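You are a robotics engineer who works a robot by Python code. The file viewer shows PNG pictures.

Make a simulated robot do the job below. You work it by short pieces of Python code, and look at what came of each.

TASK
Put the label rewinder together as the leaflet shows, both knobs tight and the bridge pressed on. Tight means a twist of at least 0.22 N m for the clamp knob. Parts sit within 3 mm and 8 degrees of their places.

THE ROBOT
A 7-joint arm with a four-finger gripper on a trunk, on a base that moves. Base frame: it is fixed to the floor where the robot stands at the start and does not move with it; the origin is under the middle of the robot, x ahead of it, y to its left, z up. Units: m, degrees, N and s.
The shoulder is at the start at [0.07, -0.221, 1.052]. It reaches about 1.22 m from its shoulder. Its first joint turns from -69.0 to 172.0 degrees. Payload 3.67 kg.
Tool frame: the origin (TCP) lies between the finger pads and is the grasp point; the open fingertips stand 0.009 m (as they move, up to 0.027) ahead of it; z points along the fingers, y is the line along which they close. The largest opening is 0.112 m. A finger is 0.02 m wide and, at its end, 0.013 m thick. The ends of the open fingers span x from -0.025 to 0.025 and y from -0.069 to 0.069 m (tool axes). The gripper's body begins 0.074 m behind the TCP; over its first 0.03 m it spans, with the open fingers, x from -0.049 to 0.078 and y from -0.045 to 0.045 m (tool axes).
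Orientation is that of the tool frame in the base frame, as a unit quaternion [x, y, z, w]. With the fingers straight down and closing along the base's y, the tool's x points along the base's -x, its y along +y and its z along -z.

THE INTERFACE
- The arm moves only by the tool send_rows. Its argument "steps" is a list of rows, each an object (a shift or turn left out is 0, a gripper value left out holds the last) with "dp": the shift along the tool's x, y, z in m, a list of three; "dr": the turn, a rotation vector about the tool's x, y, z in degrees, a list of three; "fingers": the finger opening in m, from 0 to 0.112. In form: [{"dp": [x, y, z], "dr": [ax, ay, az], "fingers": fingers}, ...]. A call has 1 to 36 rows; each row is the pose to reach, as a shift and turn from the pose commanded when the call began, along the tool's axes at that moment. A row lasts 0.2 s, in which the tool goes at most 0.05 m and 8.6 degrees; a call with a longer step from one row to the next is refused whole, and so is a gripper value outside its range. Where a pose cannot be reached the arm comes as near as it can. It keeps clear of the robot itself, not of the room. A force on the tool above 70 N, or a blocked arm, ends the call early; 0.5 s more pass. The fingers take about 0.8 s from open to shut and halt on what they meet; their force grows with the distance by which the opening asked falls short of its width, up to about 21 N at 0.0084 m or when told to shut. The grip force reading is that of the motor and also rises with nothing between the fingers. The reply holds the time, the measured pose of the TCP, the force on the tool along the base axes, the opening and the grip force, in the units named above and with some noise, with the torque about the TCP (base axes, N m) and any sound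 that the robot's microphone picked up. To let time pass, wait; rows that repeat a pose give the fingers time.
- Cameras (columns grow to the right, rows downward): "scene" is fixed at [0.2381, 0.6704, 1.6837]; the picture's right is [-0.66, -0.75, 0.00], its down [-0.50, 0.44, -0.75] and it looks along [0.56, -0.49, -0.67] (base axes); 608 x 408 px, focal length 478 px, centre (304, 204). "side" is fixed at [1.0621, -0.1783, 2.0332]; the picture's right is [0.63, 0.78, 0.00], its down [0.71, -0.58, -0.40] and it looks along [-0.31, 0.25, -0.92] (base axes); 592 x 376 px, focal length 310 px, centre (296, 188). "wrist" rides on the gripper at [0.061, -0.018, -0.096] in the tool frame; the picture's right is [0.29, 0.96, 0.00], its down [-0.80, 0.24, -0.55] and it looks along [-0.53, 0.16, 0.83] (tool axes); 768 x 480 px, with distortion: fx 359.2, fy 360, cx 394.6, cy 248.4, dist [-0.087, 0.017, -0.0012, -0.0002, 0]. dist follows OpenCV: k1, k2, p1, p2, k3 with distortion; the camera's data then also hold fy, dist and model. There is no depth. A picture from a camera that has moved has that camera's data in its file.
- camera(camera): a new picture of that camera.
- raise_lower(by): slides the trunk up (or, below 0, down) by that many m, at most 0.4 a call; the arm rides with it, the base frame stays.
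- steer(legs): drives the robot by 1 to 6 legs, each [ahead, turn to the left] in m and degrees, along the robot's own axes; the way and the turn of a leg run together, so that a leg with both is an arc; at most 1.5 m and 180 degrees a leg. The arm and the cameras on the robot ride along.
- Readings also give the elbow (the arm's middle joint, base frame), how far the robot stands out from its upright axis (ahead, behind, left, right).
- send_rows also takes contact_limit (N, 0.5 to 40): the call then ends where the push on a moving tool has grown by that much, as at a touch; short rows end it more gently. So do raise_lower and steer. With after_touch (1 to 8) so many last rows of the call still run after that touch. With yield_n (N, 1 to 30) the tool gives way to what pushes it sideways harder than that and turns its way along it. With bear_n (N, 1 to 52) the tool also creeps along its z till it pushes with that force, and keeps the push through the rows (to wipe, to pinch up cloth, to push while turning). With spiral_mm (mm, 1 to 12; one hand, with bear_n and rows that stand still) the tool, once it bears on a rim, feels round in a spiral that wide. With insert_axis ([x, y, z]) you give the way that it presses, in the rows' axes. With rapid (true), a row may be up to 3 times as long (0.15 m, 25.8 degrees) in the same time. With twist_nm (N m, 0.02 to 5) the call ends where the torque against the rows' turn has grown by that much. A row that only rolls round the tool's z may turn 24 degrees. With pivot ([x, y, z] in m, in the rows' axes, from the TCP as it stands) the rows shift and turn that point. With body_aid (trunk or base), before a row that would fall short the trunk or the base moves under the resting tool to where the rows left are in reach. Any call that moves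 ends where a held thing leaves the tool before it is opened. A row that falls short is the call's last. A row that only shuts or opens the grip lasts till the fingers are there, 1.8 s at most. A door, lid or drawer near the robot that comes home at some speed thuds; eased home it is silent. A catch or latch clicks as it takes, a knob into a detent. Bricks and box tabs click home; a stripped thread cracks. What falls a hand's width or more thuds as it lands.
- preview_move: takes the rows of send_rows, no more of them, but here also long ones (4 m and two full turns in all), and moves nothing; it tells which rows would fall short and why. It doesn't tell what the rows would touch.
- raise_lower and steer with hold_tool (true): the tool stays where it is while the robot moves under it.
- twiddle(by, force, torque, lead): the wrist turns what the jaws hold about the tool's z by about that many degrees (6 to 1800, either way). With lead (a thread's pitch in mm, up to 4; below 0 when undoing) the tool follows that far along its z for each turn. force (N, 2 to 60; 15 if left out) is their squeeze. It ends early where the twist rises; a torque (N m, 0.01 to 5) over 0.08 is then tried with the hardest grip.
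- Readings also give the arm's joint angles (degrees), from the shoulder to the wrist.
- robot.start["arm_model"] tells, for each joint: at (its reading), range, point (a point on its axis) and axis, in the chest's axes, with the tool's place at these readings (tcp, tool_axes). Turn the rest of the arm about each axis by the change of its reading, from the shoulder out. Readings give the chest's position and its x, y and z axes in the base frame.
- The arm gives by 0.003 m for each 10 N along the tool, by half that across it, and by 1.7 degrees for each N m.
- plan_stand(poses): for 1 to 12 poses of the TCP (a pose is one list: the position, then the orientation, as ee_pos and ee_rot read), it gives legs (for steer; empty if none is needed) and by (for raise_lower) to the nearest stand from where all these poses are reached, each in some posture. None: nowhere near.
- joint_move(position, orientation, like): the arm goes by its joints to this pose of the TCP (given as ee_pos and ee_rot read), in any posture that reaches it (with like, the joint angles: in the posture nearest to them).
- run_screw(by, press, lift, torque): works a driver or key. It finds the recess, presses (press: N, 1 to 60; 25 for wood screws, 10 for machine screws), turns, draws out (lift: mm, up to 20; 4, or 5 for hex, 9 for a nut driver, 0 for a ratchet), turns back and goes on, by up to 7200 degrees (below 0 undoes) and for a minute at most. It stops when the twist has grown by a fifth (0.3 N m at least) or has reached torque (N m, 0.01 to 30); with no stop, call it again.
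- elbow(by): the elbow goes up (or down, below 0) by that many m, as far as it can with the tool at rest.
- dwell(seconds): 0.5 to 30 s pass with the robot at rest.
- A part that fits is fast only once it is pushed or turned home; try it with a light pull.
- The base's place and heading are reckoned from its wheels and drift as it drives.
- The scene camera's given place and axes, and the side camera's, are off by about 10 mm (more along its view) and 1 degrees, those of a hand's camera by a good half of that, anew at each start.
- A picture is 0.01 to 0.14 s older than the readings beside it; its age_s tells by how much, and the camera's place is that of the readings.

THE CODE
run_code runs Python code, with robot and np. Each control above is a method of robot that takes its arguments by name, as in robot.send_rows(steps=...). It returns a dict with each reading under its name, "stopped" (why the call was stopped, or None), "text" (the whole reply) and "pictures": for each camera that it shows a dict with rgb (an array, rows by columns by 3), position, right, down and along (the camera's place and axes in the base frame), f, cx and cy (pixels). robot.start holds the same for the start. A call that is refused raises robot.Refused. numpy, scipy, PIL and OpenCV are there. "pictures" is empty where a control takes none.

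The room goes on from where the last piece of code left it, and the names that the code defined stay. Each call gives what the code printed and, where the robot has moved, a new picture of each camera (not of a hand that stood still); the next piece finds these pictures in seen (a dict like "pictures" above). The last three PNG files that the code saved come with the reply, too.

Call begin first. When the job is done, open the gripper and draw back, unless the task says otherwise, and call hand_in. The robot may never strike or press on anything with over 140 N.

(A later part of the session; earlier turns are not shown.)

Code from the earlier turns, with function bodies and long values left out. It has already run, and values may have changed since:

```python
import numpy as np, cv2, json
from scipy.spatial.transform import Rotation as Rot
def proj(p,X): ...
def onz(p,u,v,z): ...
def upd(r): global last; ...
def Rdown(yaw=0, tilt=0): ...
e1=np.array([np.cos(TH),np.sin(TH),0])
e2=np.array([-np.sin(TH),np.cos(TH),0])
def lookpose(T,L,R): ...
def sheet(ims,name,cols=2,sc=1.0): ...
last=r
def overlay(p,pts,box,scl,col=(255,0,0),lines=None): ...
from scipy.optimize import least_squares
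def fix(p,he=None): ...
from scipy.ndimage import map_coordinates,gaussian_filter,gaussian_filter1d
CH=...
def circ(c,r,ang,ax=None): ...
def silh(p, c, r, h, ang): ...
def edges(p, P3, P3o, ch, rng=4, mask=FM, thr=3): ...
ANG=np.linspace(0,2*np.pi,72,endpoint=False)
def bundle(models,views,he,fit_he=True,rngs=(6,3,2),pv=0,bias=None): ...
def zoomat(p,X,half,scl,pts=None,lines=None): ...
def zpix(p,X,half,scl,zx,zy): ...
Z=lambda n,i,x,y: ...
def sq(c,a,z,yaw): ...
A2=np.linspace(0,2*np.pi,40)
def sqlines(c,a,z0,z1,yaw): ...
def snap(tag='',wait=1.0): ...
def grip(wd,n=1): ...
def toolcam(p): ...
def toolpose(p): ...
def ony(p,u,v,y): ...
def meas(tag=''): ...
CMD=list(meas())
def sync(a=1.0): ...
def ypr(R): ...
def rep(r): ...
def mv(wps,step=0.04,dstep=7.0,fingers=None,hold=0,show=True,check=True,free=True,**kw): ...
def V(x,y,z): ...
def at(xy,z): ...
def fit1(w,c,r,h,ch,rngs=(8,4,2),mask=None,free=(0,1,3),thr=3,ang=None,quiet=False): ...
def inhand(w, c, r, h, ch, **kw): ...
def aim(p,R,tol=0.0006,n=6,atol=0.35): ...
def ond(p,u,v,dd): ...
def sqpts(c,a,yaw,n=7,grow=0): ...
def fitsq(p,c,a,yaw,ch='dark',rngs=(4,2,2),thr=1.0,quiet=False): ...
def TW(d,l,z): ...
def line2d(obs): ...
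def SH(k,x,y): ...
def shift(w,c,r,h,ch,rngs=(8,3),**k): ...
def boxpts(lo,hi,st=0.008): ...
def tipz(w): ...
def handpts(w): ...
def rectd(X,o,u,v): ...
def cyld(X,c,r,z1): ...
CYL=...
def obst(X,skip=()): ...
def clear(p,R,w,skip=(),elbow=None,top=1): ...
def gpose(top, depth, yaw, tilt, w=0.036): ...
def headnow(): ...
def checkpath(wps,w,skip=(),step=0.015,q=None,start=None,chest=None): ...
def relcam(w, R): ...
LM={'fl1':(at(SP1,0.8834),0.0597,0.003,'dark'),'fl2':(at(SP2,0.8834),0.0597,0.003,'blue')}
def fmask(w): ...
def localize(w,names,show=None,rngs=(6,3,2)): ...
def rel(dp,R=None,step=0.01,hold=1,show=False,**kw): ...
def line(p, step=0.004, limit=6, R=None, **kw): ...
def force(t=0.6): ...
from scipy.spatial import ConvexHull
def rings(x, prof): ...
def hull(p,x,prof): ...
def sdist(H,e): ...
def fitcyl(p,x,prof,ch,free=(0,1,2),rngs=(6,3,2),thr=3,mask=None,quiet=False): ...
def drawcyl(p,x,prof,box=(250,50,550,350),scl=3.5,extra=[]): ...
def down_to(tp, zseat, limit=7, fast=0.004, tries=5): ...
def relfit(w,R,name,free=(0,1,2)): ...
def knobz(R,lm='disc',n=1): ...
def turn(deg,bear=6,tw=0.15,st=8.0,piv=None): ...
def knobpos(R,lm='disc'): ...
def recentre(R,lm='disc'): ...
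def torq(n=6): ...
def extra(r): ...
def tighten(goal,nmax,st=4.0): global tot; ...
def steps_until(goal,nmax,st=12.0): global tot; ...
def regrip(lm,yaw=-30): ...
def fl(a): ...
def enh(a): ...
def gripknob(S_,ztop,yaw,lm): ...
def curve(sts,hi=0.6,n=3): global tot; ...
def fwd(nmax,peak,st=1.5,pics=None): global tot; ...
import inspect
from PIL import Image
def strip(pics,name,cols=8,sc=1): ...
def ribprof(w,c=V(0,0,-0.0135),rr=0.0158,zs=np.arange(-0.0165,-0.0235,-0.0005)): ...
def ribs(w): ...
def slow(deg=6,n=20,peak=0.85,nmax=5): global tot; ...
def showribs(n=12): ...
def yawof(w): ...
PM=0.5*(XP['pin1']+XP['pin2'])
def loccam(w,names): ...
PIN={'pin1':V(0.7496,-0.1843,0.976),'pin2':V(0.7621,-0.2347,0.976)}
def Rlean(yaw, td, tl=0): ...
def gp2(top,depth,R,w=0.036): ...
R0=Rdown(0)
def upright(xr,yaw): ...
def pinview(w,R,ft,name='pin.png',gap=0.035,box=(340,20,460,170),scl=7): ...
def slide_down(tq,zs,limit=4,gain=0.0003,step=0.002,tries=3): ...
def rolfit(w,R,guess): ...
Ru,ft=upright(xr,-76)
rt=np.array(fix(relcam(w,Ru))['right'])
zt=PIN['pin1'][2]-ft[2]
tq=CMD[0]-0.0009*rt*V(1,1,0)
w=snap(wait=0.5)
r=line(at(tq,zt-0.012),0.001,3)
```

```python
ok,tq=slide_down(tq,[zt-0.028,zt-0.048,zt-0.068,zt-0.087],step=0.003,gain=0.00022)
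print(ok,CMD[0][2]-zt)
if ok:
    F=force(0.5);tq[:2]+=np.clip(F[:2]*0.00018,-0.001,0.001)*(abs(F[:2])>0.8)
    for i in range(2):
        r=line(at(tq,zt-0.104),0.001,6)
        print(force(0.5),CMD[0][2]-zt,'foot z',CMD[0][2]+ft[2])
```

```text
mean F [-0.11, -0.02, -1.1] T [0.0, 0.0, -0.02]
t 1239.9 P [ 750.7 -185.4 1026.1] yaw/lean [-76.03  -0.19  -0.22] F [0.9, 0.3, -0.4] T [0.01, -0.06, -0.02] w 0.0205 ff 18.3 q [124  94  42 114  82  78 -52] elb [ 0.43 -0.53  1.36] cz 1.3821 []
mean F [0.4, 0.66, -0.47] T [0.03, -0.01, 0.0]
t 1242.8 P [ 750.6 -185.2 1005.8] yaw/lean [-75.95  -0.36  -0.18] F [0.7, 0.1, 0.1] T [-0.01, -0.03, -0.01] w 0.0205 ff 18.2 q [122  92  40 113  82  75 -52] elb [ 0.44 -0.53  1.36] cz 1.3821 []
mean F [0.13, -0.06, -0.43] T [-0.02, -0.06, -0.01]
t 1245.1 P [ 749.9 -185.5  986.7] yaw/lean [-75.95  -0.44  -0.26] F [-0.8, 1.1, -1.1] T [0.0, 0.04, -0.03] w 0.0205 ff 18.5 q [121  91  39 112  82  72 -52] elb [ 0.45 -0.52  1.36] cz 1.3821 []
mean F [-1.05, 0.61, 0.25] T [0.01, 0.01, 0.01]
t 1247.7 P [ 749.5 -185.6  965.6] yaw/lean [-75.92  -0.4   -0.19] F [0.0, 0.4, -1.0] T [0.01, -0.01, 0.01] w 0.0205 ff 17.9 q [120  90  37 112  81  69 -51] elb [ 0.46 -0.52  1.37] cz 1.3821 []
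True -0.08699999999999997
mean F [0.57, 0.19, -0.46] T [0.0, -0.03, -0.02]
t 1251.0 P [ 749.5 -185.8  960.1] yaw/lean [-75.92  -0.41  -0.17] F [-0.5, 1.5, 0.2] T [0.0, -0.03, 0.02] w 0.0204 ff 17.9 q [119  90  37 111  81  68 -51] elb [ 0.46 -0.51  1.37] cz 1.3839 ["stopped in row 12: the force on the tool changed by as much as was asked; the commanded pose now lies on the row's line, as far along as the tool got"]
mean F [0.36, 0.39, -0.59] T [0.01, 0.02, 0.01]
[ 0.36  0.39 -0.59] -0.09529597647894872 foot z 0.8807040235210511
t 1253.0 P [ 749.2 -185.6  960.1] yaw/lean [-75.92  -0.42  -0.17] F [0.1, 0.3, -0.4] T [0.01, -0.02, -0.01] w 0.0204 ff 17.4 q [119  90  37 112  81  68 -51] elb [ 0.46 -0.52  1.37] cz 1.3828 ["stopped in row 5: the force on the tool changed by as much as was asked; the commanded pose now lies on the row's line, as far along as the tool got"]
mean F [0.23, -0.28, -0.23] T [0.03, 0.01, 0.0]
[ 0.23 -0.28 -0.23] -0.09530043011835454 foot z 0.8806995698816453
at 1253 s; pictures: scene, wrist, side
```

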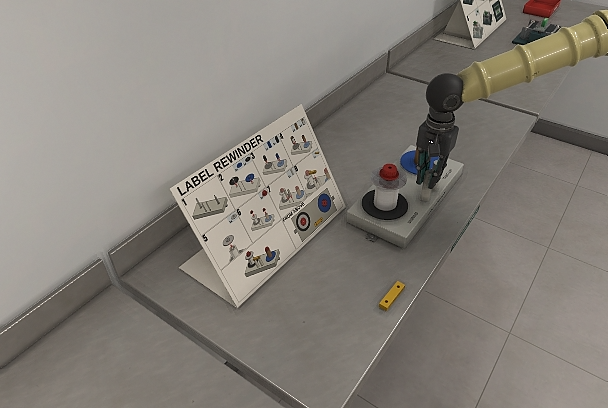

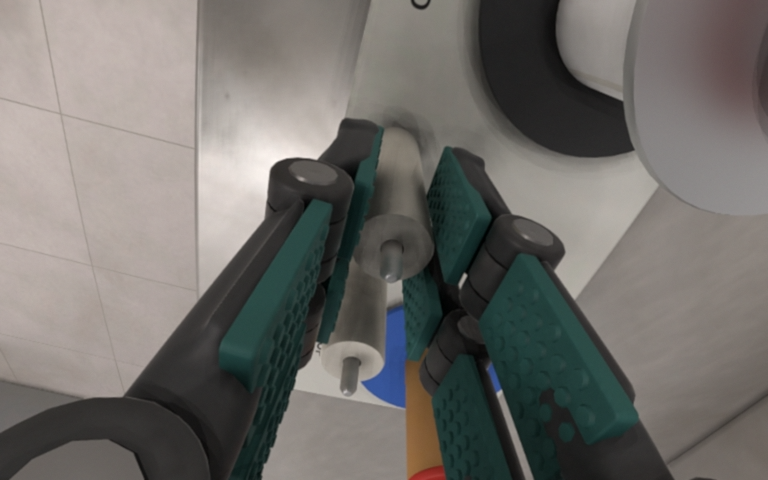

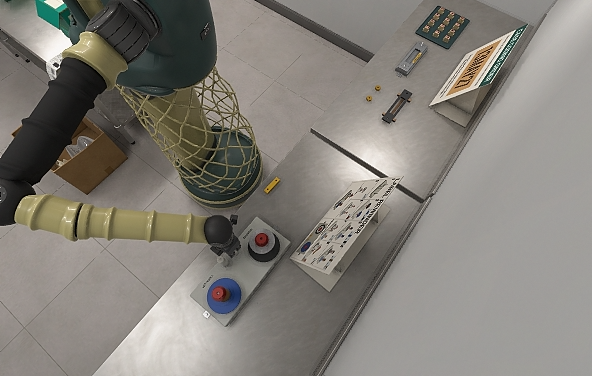

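```python
r=upd(robot.send_rows(steps=[{'fingers':f} for f in(0.026,0.034,0.034)]));rep(r)
wb=snap(wait=0.7);WR1=wb
r=line(CMD[0]+V(0,0,0.065),0.005,3);assert not r['stopped']
CYL['rollerL']=(PIN['pin1'],0.012,0.964)
sync(0.6)
mv((at(PM,1.02),Rdown(-76.1)),step=0.015,hold=1,fingers=0.05)
PT=[snap(wait=0.7)]
sheet([overlay(wb,None,(300,100,470,420),3),overlay(PT[0],None,(300,100,470,420),3)],'r2.png',cols=2)
```

```text
t 1254.6 P [ 750.2 -184.9  959.2] yaw/lean [-75.9   -0.57  -0.14] F [-0.1, -0.7, -0.6] T [0.01, 0.01, -0.02] w 0.0335 ff 0.1 q [119  90  37 111  81  68 -51] elb [ 0.46 -0.52  1.37] cz 1.3827 ['mean force: [0.04, -0.17, 0.13]']
t 1258.4 P [ 750.2 -184.8 1026.5] yaw/lean [-75.93  -0.47  -0.17] F [0.2, 0.2, -0.5] T [0.01, 0.0, 0.0] w 0.0335 ff 0.1 q [124  93  42 114  82  78 -52] elb [ 0.44 -0.53  1.36] cz 1.3827 []
t 1260.0 P [ 756.4 -208.7 1020.4] yaw/lean [-75.97   0.11  -0.03] F [-0.4, -0.1, 0.1] T [-0.01, -0.01, 0.02] w 0.0497 ff 0.1 q [124  96  42 113  81  78 -55] elb [ 0.42 -0.54  1.35] cz 1.3837 []
at 1261 s; pictures: scene, wrist, side, r2.png
```

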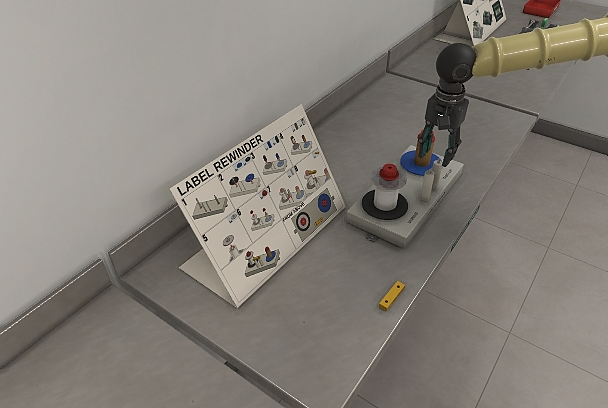

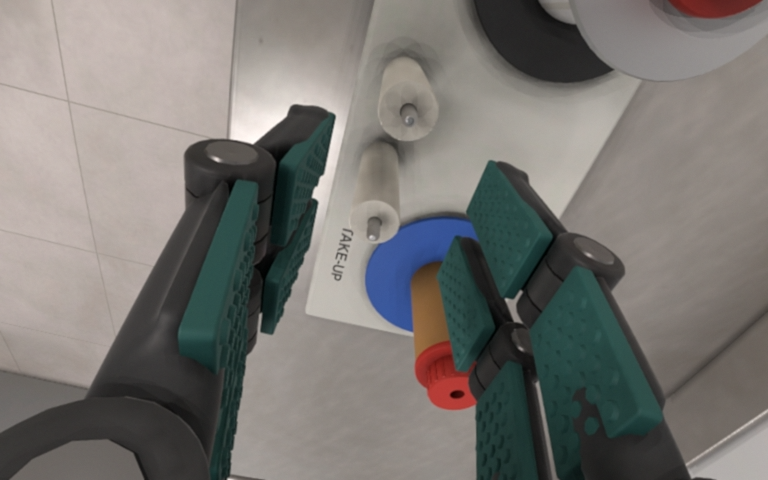

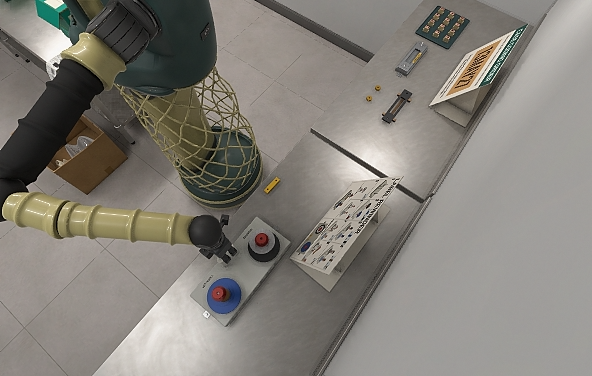

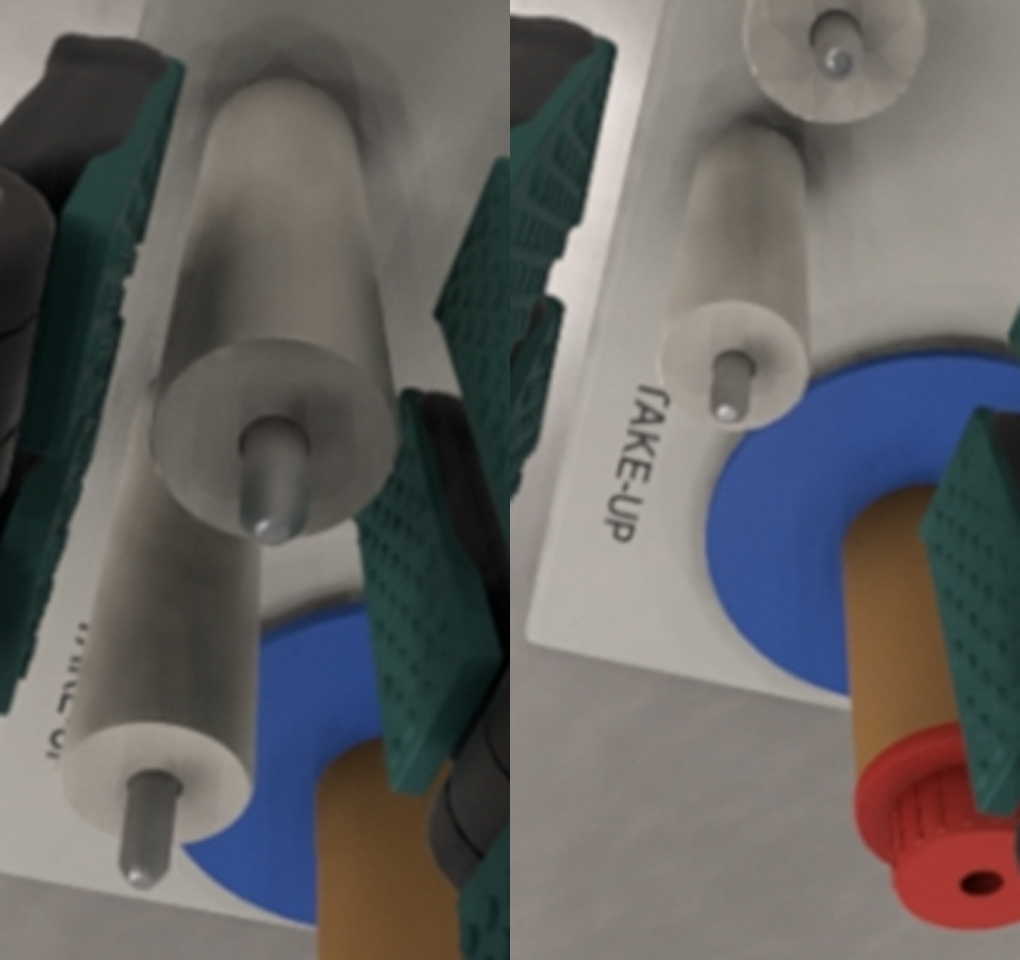

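```python
BA,BB=LM['brA'][0],LM['brB'][0];BM=0.5*(BA+BB)
Rb=Rdown(-78.6)
wo=[(at(PM,1.06),Rb),(at(PM-0.09*e1+0.1*e2,1.06),Rb),(at(BM,1.03),Rb),(at(BM,0.93),Rb)]
checkpath(wo,0.05)
mv(wo,step=0.02,hold=1)
BV=[snap(wait=0.7)]
w=BV[0]
hA=fit1(w,BA,0.0032,0,'dark',free=(0,1,3),rngs=(12,6,3,2));hB=fit1(w,BB,0.0032,0,'dark',free=(0,1,3),rngs=(12,6,3,2))
Image.fromarray(zoomat(fix(w),BM,130,4,pts=[BA,BB])).save('br.png')
```

```text
seg [ 0.69  -0.374  1.06 ] min 42 ('pin1', 'finger') end [(60, 'pin1', 'finger'), (60, 'pin2', 'finger'), (71, 'rollerL', 'finger')] q [126.  97.  45. 114.  83.  84. -53.] elb [ 0.41 -0.54  1.34] 0.0
seg [ 0.6   -0.274  1.06 ] min 57 ('pin1', 'finger') end [(88, 'pin1', 'finger'), (91, 'rollerL', 'finger'), (102, 'disc', 'finger')] q [125.  98.  44. 130.  79.  85. -37.] elb [ 0.4  -0.55  1.33] 0.0
seg [ 0.614 -0.041  1.03 ] min 96 ('pin1', 'finger') end [(165, 'table', 'finger'), (183, 'disc', 'finger'), (199, 'roll1', 'finger')] q [114.  60.  44. 130.  83.  63.  -5.] elb [ 0.62 -0.33  1.47] 0.0
seg [ 0.614 -0.041  0.93 ] min 65 ('table', 'finger') end [(65, 'table', 'finger'), (166, 'fl1', 'finger'), (169, 'disc', 'box')] q [104.  56.  42. 125.  74.  56.  -1.] elb [ 0.64 -0.29  1.43] 0.0
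t 1267.2 P [606.5  98.  928.5] yaw/lean [-78.64  -0.23  -0.06] F [0.7, 0.3, 0.7] T [0.04, 0.0, 0.02] w 0.0497 ff 0.1 q [104  56  42 125  74  56  -1] elb [ 0.64 -0.29  1.43] cz 1.3811 []
fit [601.28 121.76 848.26   3.54] n 72 inl 72
fit [611.5   70.79 848.23   3.53] n 72 inl 72
at 1268 s; pictures: scene, wrist, side, br.png
```

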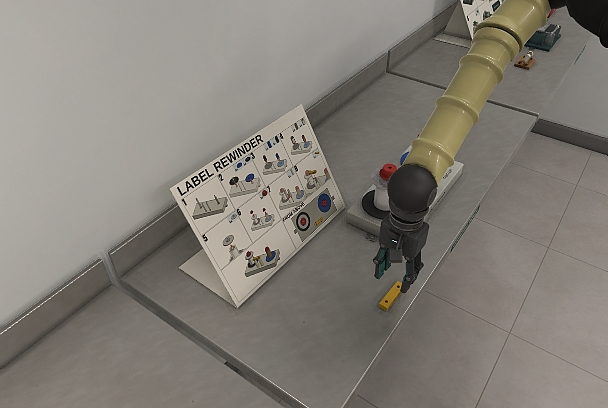

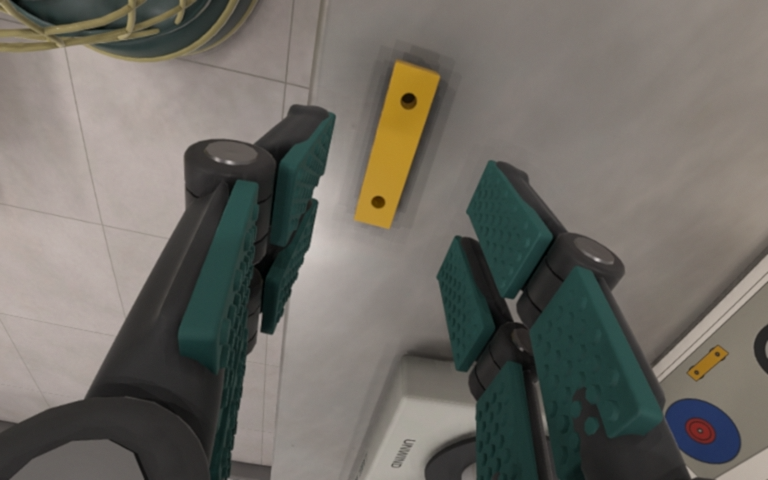

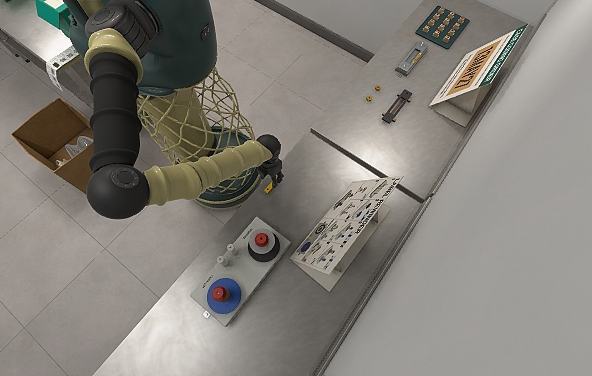

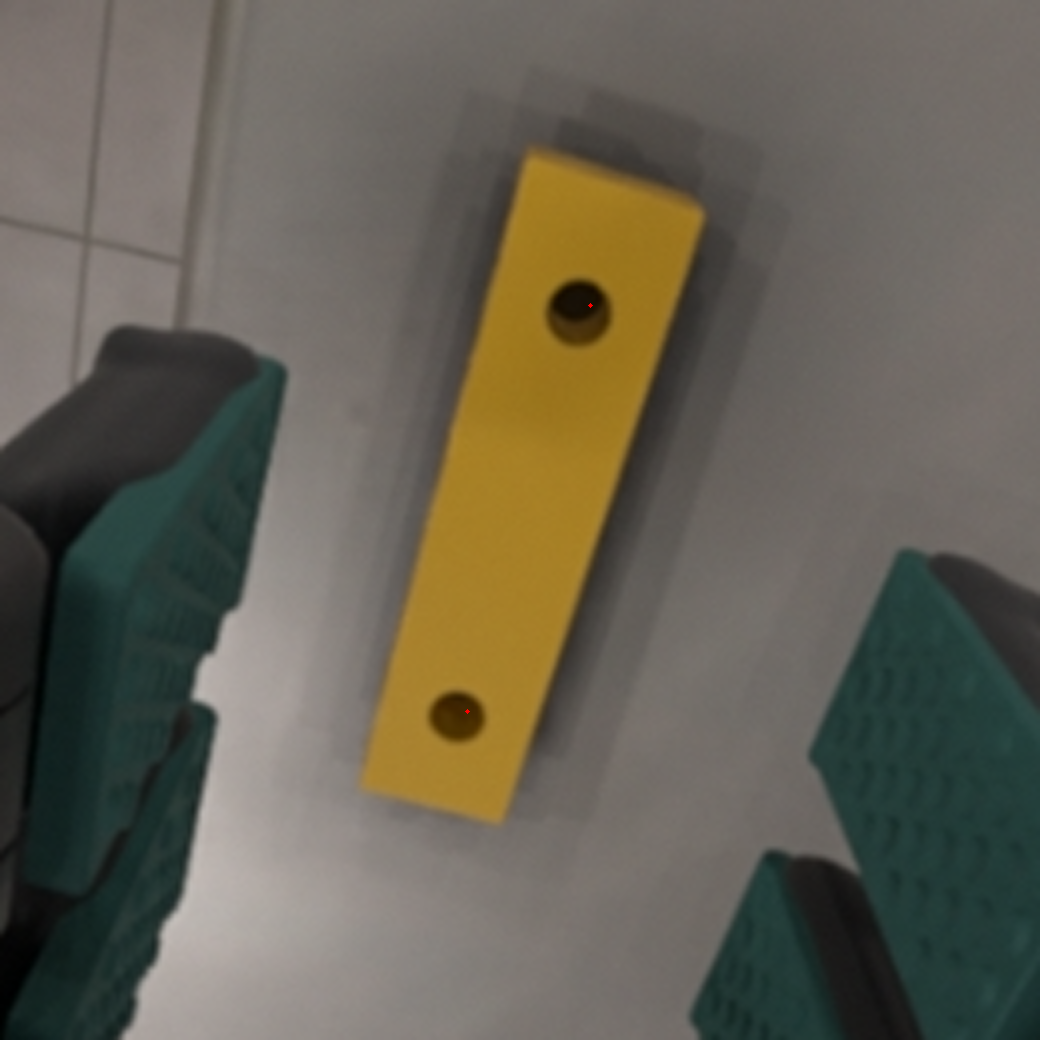

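```python
q=fix(w);u0=proj(q,BM)[0];x0,y0=int(u0[0]-130),int(u0[1]-130)
C=[onz(q,(u+0.5)/4-0.5+x0,(v+0.5)/4-0.5+y0,0.8482) for u,v in[(528,153),(705,213),(503,824),(361,789)]]
print([round(np.linalg.norm(C[i]-C[i-1])*1000,1) for i in range(4)],np.mean(C,0),0.5*(hA+hB))
Rs=Rdown(11.4,12)
ps_=at(BM-0.035*e1,0.90)
checkpath([(at(BM,0.93),Rdown(-30)),(ps_,Rs)],0.07)
mv([(at(BM,0.93),Rdown(-30)),(ps_,Rs)],step=0.02,fingers=0.09,hold=1)
w=snap(wait=0.7);BV.append(w)
Image.fromarray(zoomat(fix(w),BM,130,4,pts=C+[at(c,0.836) for c in C])).save('br.png')
```

```text
[np.float64(80.1), np.float64(20.0), np.float64(79.7), np.float64(19.7)] [0.6065 0.0964 0.8482] [0.6064 0.0963 0.8482 0.0035]
seg [ 0.614 -0.041  0.93 ] min 67 ('table', 'finger') end [(67, 'table', 'finger'), (173, 'disc', 'box'), (176, 'fl1', 'finger')] q [108.  54.  37. 125.  75.  52. -48.] elb [ 0.65 -0.28  1.45] 0.0
seg [ 0.579 -0.041  0.9  ] min 32 ('table', 'finger') end [(32, 'table', 'finger'), (172, 'fl1', 'finger'), (187, 'disc', 'finger')] q [106.  49.  30. 132.  47.  53. -64.] elb [ 0.66 -0.24  1.45] 0.0
t 1271.5 P [574.   89.6 900.1] yaw/lean [11.43 11.69  2.46] F [0.1, 0.1, 0.1] T [0.04, 0.03, 0.03] w 0.0894 ff 0.1 q [106  49  30 132  47  53 -64] elb [ 0.66 -0.24  1.45] cz 1.3821 []
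at 1272 s; pictures: scene, wrist, side, br.png
```

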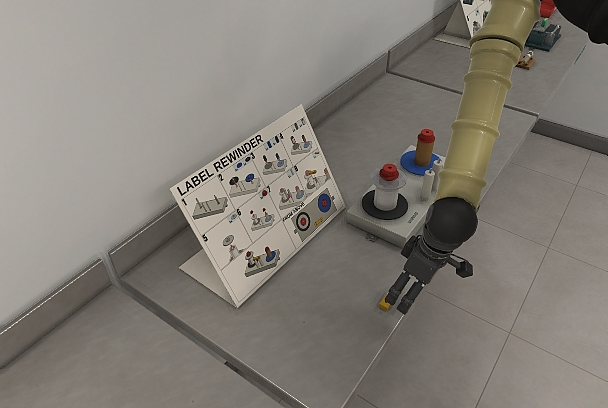

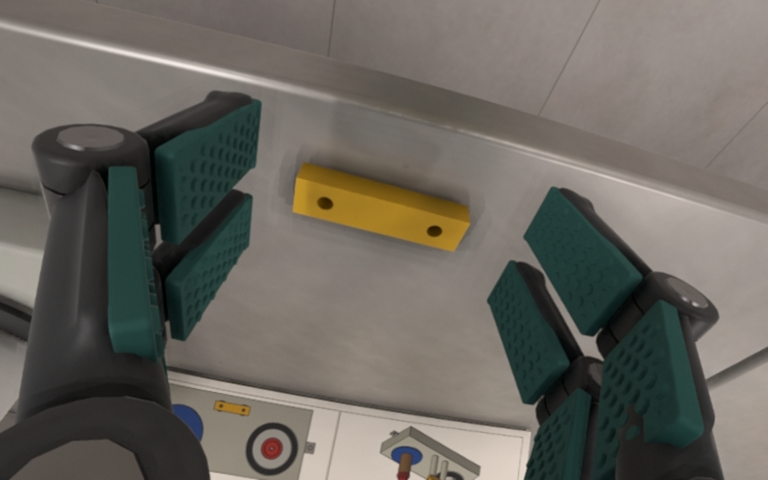

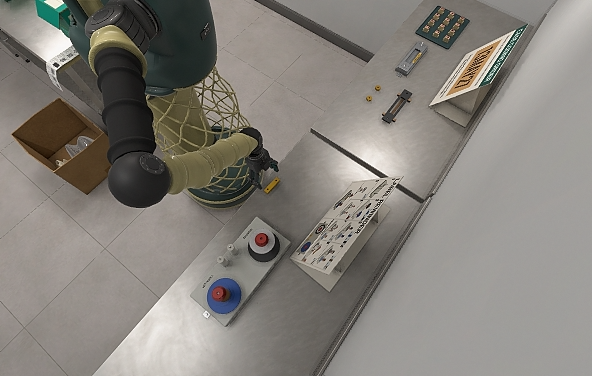

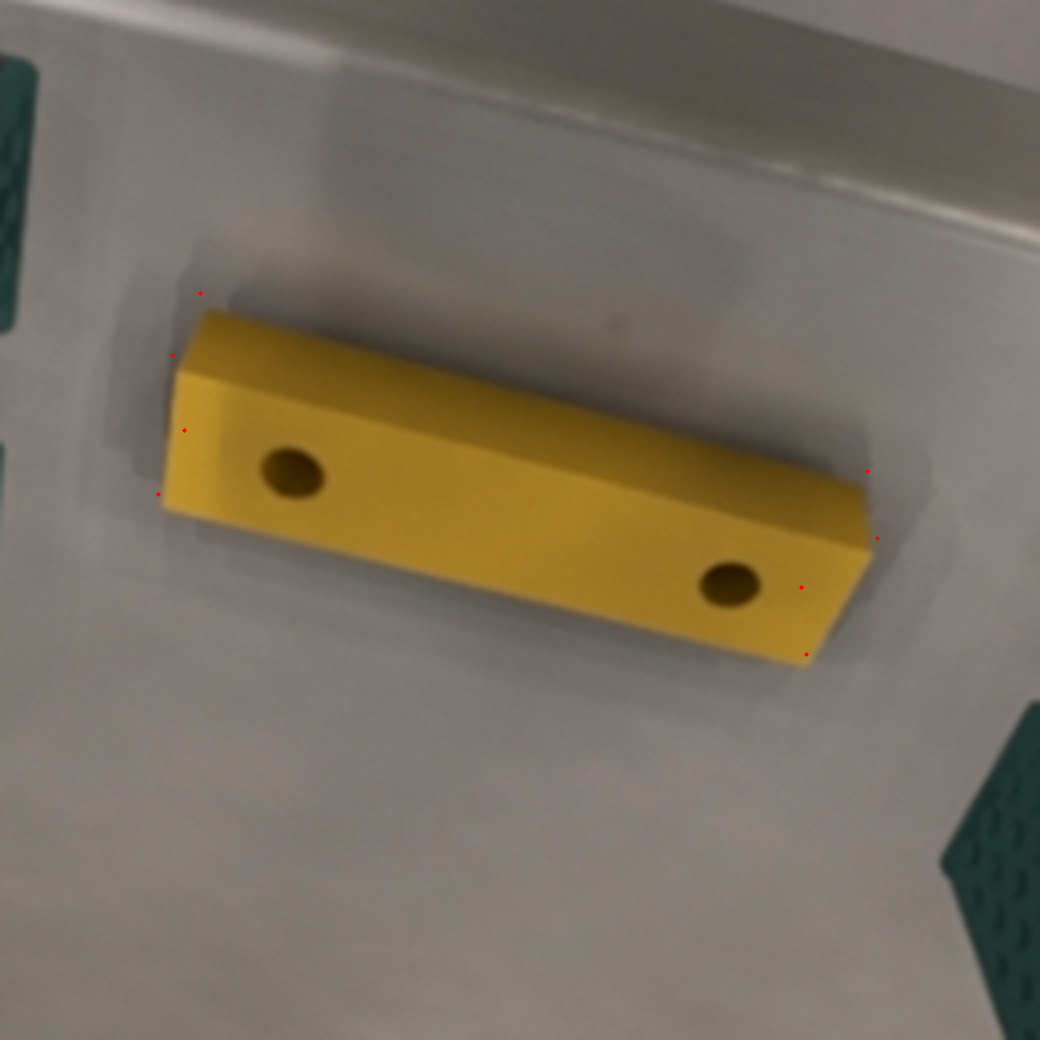

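```python
def brR(x): return Rot.from_rotvec([x[4],x[5],0])*Rot.from_euler('z',x[3])
def brbox(x):
    P_=np.array([[a*0.04,b*0.01,c] for c in(0,-0.012) for a,b in((1,1),(1,-1),(-1,-1),(-1,1))]);return x[:3]+brR(x).apply(P_)
def brhole(x,s,ang,r=0.0035): return x[:3]+brR(x).apply(circ([s*0.026,0,0],r,ang))
def fitbr(p,x,free=(0,1,2,3),rngs=(10,5,2),mask=None,holes=(1,-1),quiet=False):
    # x: top centre, angle of the long axis, lean about x and y
    x=np.r_[x,0,0][:6].astype(float);free=list(free);img=gaussian_filter(CH['yellow'](p['rgb'].astype(float)),0.6)
    def hl(y):u=proj(p,brbox(y));return u[ConvexHull(u).vertices]
    for rng in rngs:
        H=hl(x);E=[]
        for a,b in zip(H,np.roll(H,-1,0)):
            L=np.linalg.norm(b-a)
            if L<14:continue
            t=np.arange(5,L-5,2.)/L;u=a+t[:,None]*(b-a);n=np.array([(b-a)[1],-(b-a)[0]])/L
            s_=np.arange(-rng-1,rng+1.01,0.25);g=u[:,None]+s_[None,:,None]*n;pr=map_coordinates(img,[g[...,1],g[...,0]],order=1,mode='nearest')
            d=-gaussian_filter1d(pr,2,axis=1,order=1)*4;k=4+np.argmax(d[:,4:-4],1);i=np.arange(len(u));a_,b_,c_=d[i,k-1],d[i,k],d[i,k+1]
            e=u+(s_[k]+0.25*np.clip(0.5*(a_-c_)/(a_-2*b_+c_-1e-9),-1,1))[:,None]*n
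            ok=(b_>6)&(k>4)&(k<len(s_)-5)&(e[:,0]>3)&(e[:,0]<764)&(e[:,1]>3)&(e[:,1]<476)
            if mask is not None:ok&=mask[np.clip(e[:,1],0,479).astype(int),np.clip(e[:,0],0,767).astype(int)]>0
            E.append(e[ok])
        E=np.vstack(E);D=[];ang=ANG[::2]
        for s in holes:
            e,nn,ok=edges(p,brhole(x,s,ang),brhole(x,s,ang,0.0036),'nred',rng,mask=mask,thr=5);D.append((s,ang[ok],e[ok],nn[ok]))
        def res(z):
            y=x.copy();y[free]=z
            return np.concatenate([0.5*sdist(hl(y),E)]+[((proj(p,brhole(y,s,a))-e)*nn).sum(1) for s,a,e,nn in D if len(a)])
        f=least_squares(res,x[free],loss='cauchy',f_scale=0.4,x_scale=np.array([.001,.001,.001,.02,.02,.02])[free]);x[free]=f.x
    if not quiet:print('br',np.round(x[:3]*1000,2),'ang',np.round(np.degrees(x[3:]),2),'n',len(E),[len(d[1]) for d in D],'inl',(abs(f.fun)<0.5).sum(),'/',len(f.fun))
    return x
def drawbr(p,x,box=(270,40,520,340),scl=3.5,pts=None,extra=[]):
    B=brbox(x);return overlay(p,pts,box,scl,lines=[B[[0,1,2,3,0]],B[[4,5,6,7,4]],brhole(x,1,A2),brhole(x,-1,A2)]+extra)
xb=np.r_[0.6064,0.0963,0.8482,np.radians(101.4)]
for w in BV: fitbr(fix(w),xb,mask=fmask(w))
mv([(at(BM,0.93),Rdown(-30)),(at(xb,0.90),Rb)],step=0.02,fingers=0.04,hold=1)
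sync(0.6);mv((at(xb,0.90),Rb),hold=1,check=False,free=False,show=False)
w=snap(wait=0.7)
x=fitbr(fix(relcam(w,Rb)),np.r_[xb[:3]-CMD[0],xb[3]],mask=fmask(w))
Image.fromarray(drawbr(fix(relcam(w,Rb)),x)).save('br.png')
```

```text
br [606.57  96.11 847.45] ang [101.41   0.     0.  ] n 180 [17, 2] inl 199 / 199
br [608.11  97.44 848.38] ang [101.36   0.     0.  ] n 193 [14, 0] inl 207 / 207
t 1275.5 P [607.1  95.1 897.4] yaw/lean [-78.77   0.12  -0.1 ] F [0.3, 0.1, 0.1] T [-0.04, 0.0, 0.02] w 0.0402 ff 0.0 q [100  55  42 123  71  54   0] elb [ 0.65 -0.29  1.41] cz 1.3784 []
br [  1.45   0.2  -53.27] ang [101.52   0.     0.  ] n 209 [15, 0] inl 224 / 224
at 1277 s; pictures: scene, wrist, side, br.png
```

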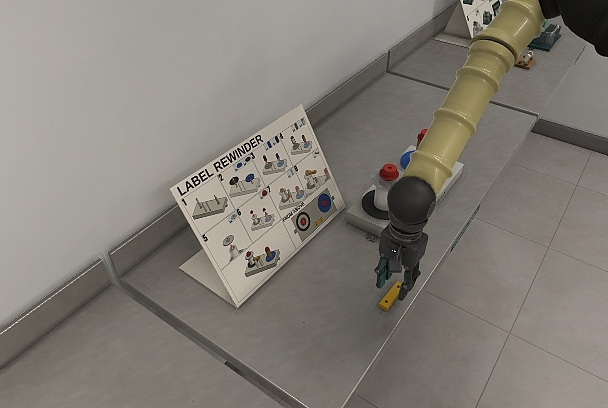

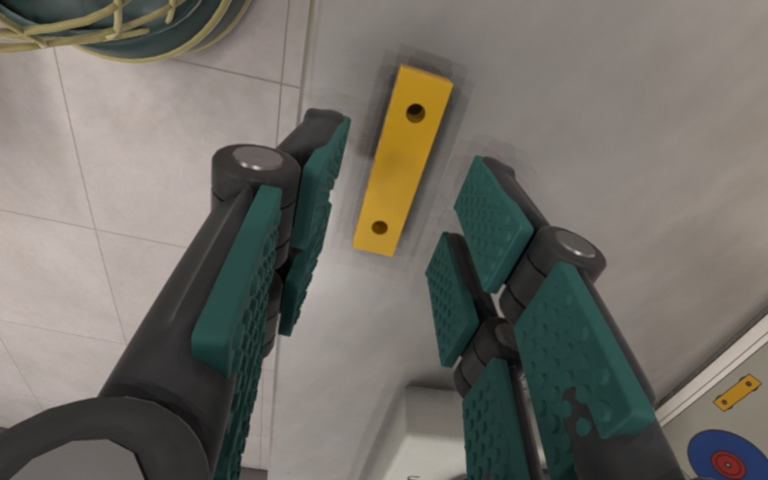

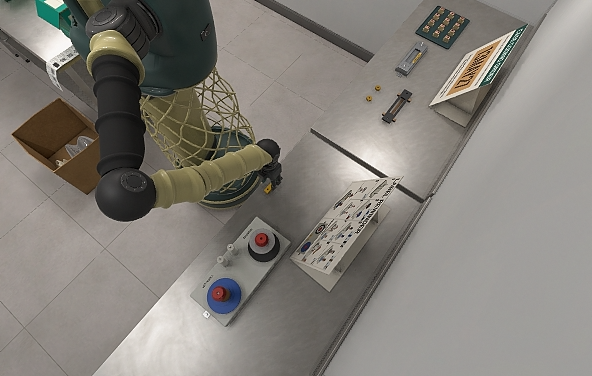

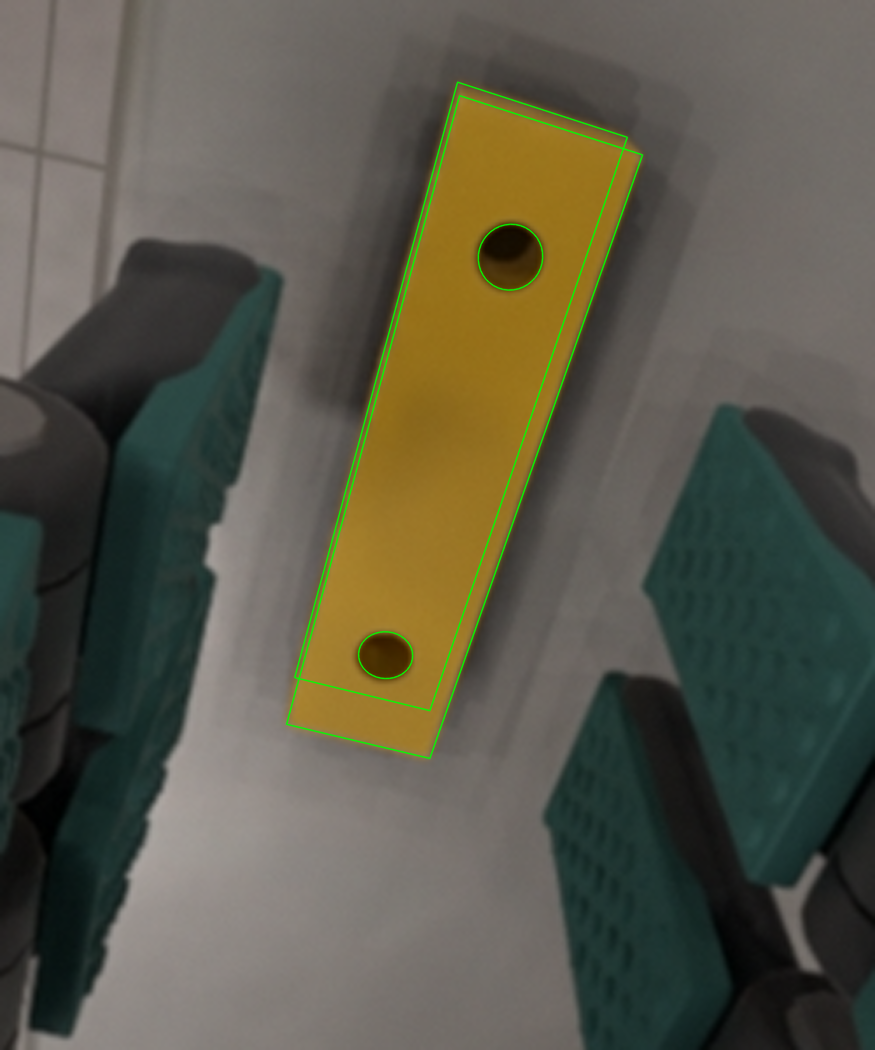

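```python
src=inspect.getsource(fitbr).replace("'nred'","'dark'");exec(src)
x=fitbr(fix(relcam(w,Rb)),x,mask=fmask(w))
r=line(CMD[0]+V(x[0],x[1],x[2]+0.022),0.003,2.5);assert not r['stopped']
w=snap(wait=0.7)
x=fitbr(fix(relcam(w,Rb)),np.r_[0,0,-0.022,x[3]],mask=fmask(w))
x6=fitbr(fix(relcam(w,Rb)),x,mask=fmask(w),free=range(6))
print(tipz(0.04),tipz(0.02))
Image.fromarray(drawbr(fix(relcam(w,Rb)),x)).save('br.png')
```

```text
br [  1.36   0.23 -52.79] ang [101.47   0.     0.  ] n 209 [36, 36] inl 281 / 281
t 1279.2 P [609.   97.8 869.6] yaw/lean [-78.71   0.22  -0.02] F [-0.9, 0.5, -0.1] T [-0.01, 0.01, 0.03] w 0.0402 ff 0.1 q [ 98  54  42 121  69  52   1] elb [ 0.65 -0.27  1.4 ] cz 1.3784 []
br [ -0.46  -0.59 -22.4 ] ang [101.5   0.    0. ] n 251 [36, 36] inl 313 / 323
br [ -0.64  -0.54 -22.07] ang [101.55   0.54  -1.43] n 251 [36, 36] inl 320 / 323
0.026937460888595447 0.026434299833212976
at 1280 s; pictures: scene, wrist, side, br.png
```

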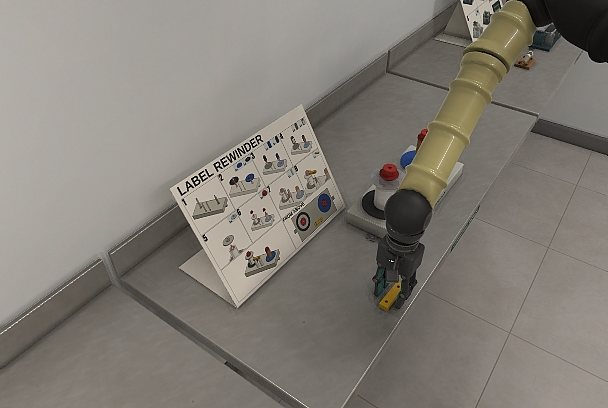

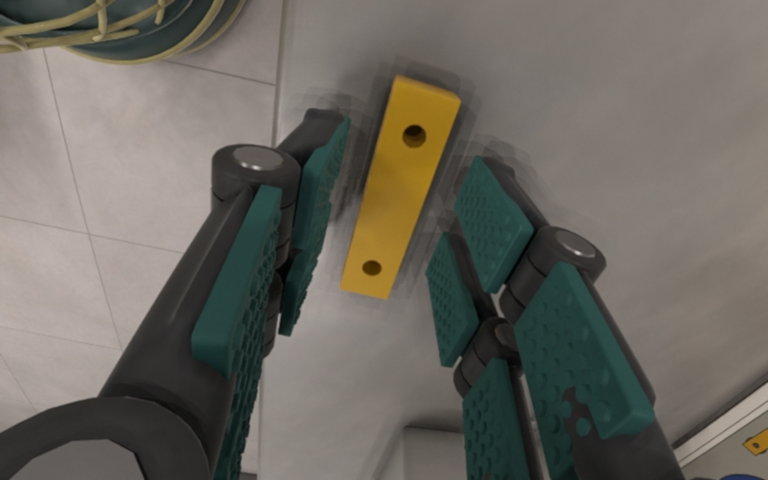

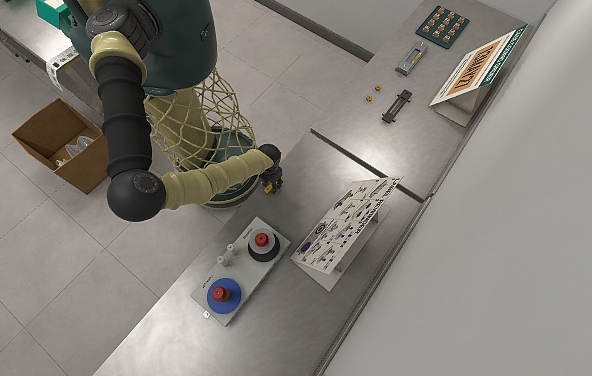

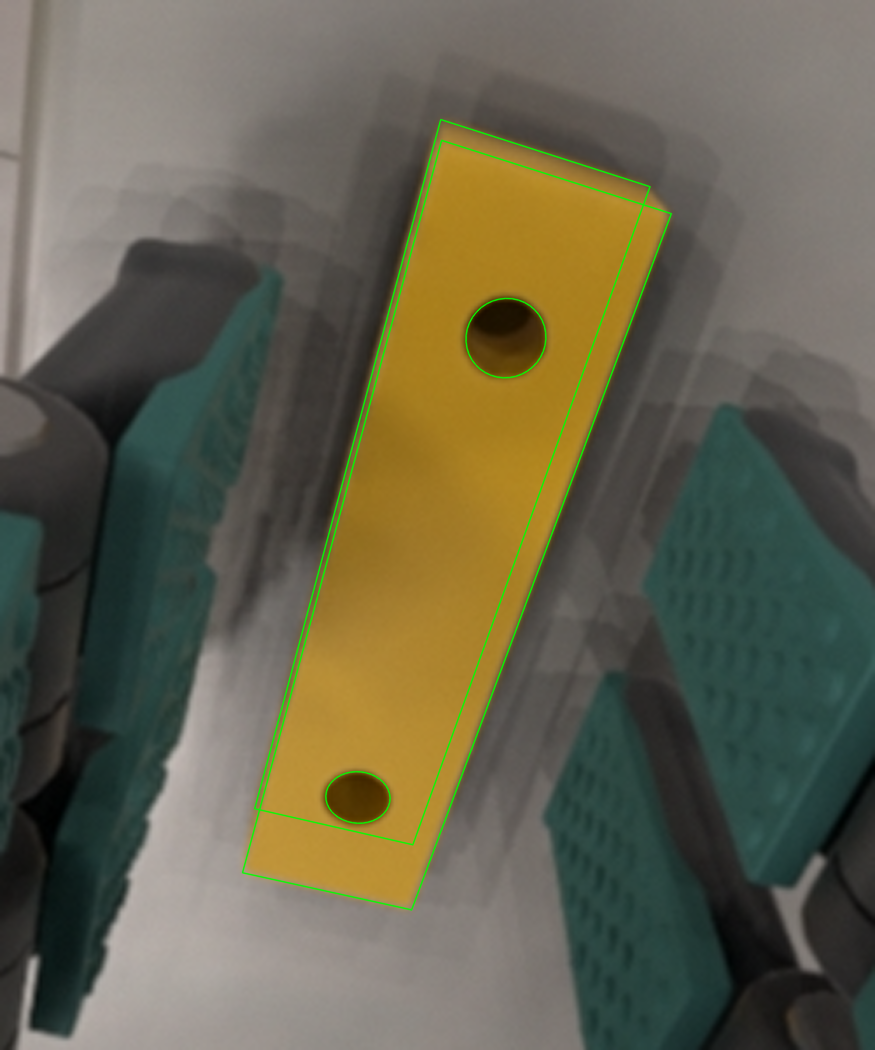

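```python
r=line(CMD[0]+V(x[0],x[1],-0.0055),0.001,2.5)
w=snap(wait=0.5)
x=fitbr(fix(relcam(w,Rb)),np.r_[0,0,-0.017,x[3]],mask=fmask(w))
if not r['stopped']:
    r=upd(robot.send_rows(steps=[{'fingers':f} for f in(0.030,0.024,0.020,0.015)]));rep(r)
    r=grip(0.0,1);rep(r)
    r=line(CMD[0]+V(0,0,0.02),0.003,6)
    w=snap(wait=0.7);WH=w
    xh=fitbr(fix(relcam(w,R0)),np.r_[0,0,-0.017,np.pi],mask=fmask(w))
    xh6=fitbr(fix(relcam(w,R0)),xh,mask=fmask(w),free=range(6))
    Image.fromarray(drawbr(fix(relcam(w,R0)),xh)).save('br.png')
```

```text
t 1281.5 P [607.1  96.6 864.1] yaw/lean [-78.65   0.2   -0.05] F [0.4, 0.1, 0.1] T [0.02, 0.01, -0.01] w 0.0402 ff 0.0 q [ 97  54  41 121  69  52   2] elb [ 0.66 -0.27  1.39] cz 1.3784 []
br [  1.08   0.26 -16.54] ang [101.52   0.     0.  ] n 260 [36, 36] inl 293 / 332
t 1283.1 P [607.2  96.3 864.1] yaw/lean [-78.66   0.12   0.03] F [-0.3, 0.4, 0.4] T [0.03, 0.0, 0.02] w 0.0202 ff 12.1 q [ 97  54  41 121  69  52   2] elb [ 0.65 -0.27  1.39] cz 1.3784 ['mean force: [0.04, 0.08, 0.35]']
t 1283.5 P [607.   96.4 864.1] yaw/lean [-78.66   0.14   0.02] F [0.1, -0.3, 1.7] T [0.0, 0.02, -0.03] w 0.0202 ff 20.4 q [ 97  54  41 121  69  52   2] elb [ 0.65 -0.27  1.39] cz 1.3784 ['mean force: [-0.22, -0.12, 0.86]']
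t 1285.4 P [606.3  97.  884.7] yaw/lean [-78.68   0.07   0.11] F [0.3, 0.1, -0.4] T [0.0, -0.01, 0.01] w 0.0202 ff 20.9 q [100  54  41 123  70  53   1] elb [ 0.65 -0.28  1.41] cz 1.3784 []
br [ -0.2   -0.2  -16.06] ang [179.95   0.     0.  ] n 145 [36, 36] inl 211 / 217
br [ -0.21  -0.25 -15.98] ang [180.04   1.07   0.14] n 147 [36, 36] inl 217 / 219
at 1286 s; pictures: scene, wrist, side, br.png
```

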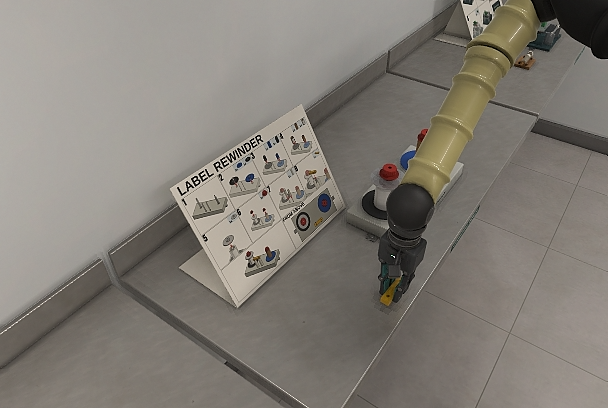

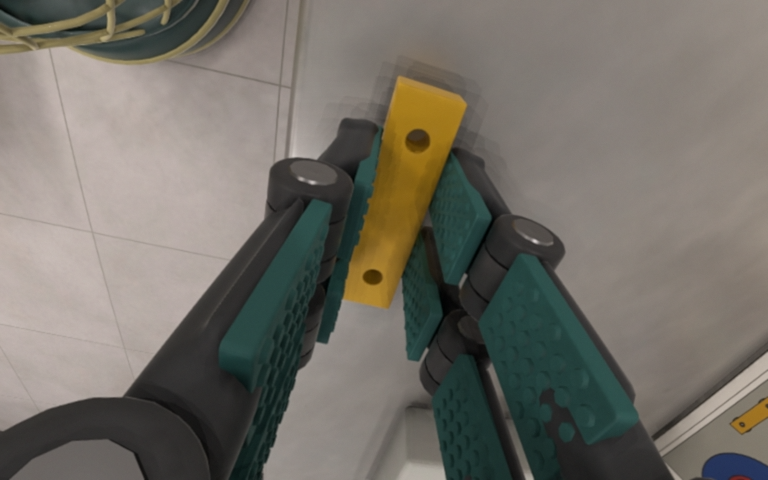

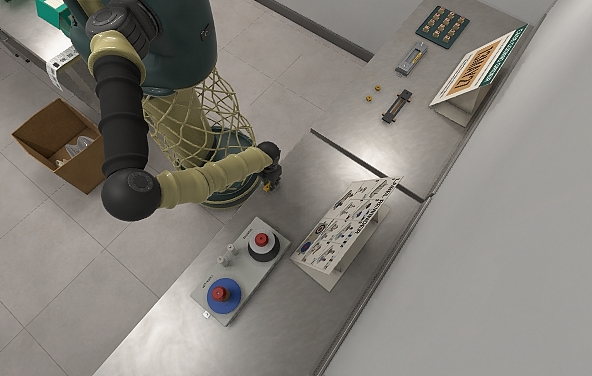

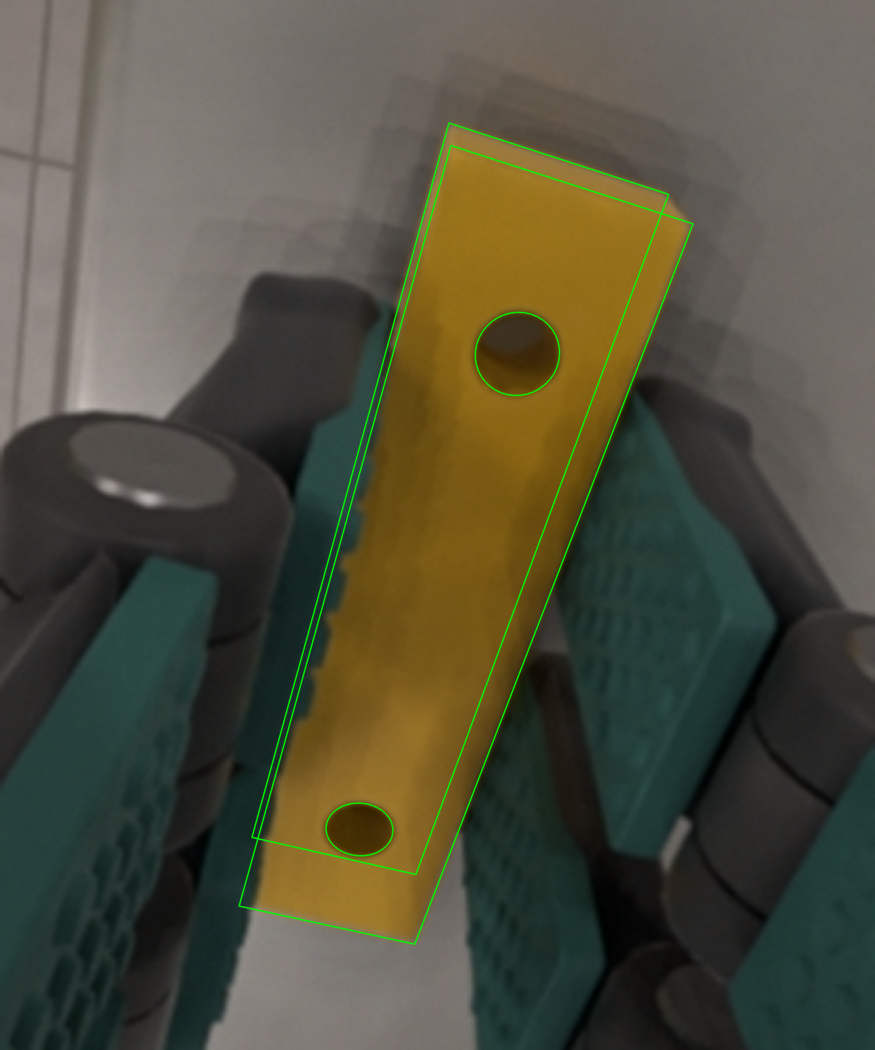

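```python
qp=loccam(PT[0],['fl1','fl2','disc'])
sheet([zoomat(qp,PIN[k],20,12,pts=[PIN[k]],lines=[circ(at(PIN[k],0.9625),0.012,A2),circ(at(PIN[k],0.9625),0.003,A2)]) for k in PIN],'pin.png',cols=2)
PMm=0.5*(PIN['pin1']+PIN['pin2'])
Rp=Rdown(-76.1)
wo=[(at(CMD[0],1.05),Rb),(at(PM-0.09*e1+0.1*e2,1.06),Rp),(at(PMm,1.06),Rp),(at(PMm,1.02),Rp)]
checkpath(wo,0.02)
mv(wo,step=0.02,hold=1)
sync(0.6);mv((at(PMm,1.02),Rp),hold=1,check=False,free=False)
w=snap(wait=0.7);P_,R_=localize(w,['fl1','fl2','disc'])
xh2=fitbr(fix(relcam(w,R0)),xh,mask=fmask(w))
```

```text
loc [ 759.2 -205.8 1018.6] [-76.41  -0.73  -1.  ] corr [ 2.1  3.5 -2.4] [-0.92  0.82 -0.51] [('fl1', 20, 0.34), ('fl2', 33, 0.09), ('disc', 17, 0.62)]
seg [ 0.613 -0.043  1.05 ] min 33 ('table', 'finger') end [(185, 'table', 'finger'), (195, 'disc', 'finger'), (209, 'knob1', 'finger')] q [116.  61.  45. 130.  85.  65.  -6.] elb [ 0.61 -0.34  1.48] 0.0
seg [ 0.6   -0.274  1.06 ] min 98 ('pin1', 'finger') end [(98, 'pin1', 'finger'), (99, 'rollerL', 'finger'), (114, 'disc', 'finger')] q [128.  98.  42. 130.  79.  86. -40.] elb [ 0.4  -0.55  1.33] 0.0
seg [ 0.689 -0.374  1.06 ] min 57 ('pin1', 'finger') end [(57, 'pin1', 'finger'), (57, 'pin2', 'finger'), (70, 'rollerL', 'finger')] q [129.  97.  43. 114.  83.  85. -55.] elb [ 0.41 -0.54  1.33] 0.0
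seg [ 0.689 -0.374  1.02 ] min 18 ('pin1', 'finger') end [(18, 'pin1', 'finger'), (18, 'pin2', 'finger'), (30, 'rollerL', 'finger')] q [127.  96.  40. 113.  81.  79. -55.] elb [ 0.42 -0.54  1.34] 0.0
t 1293.4 P [ 757.4 -207.1 1020.6] yaw/lean [-76.03  -0.03  -0.2 ] F [-0.7, -0.9, 0.2] T [0.03, 0.02, 0.0] w 0.0202 ff 20.8 q [126  96  40 113  81  79 -55] elb [ 0.42 -0.54  1.34] cz 1.3813 []
t 1293.9 P [ 755.5 -210.8 1020.9] yaw/lean [-76.02   0.03  -0.16] F [0.0, -0.1, -0.2] T [-0.01, 0.04, 0.0] w 0.0202 ff 20.6 q [126  96  40 113  81  79 -55] elb [ 0.42 -0.54  1.34] cz 1.3813 []
loc [ 755.7 -208.5 1022.8] [-76.    -0.24  -0.9 ] corr [0.4 1.9 1.6] [-0.71  0.27 -0.  ] [('fl1', 20, 0.09), ('disc', 15, 0.36)]
br [ -0.14  -0.22 -16.09] ang [180.04   0.     0.  ] n 137 [31, 36] inl 187 / 204
at 1295 s; pictures: scene, wrist, side, pin.png
```

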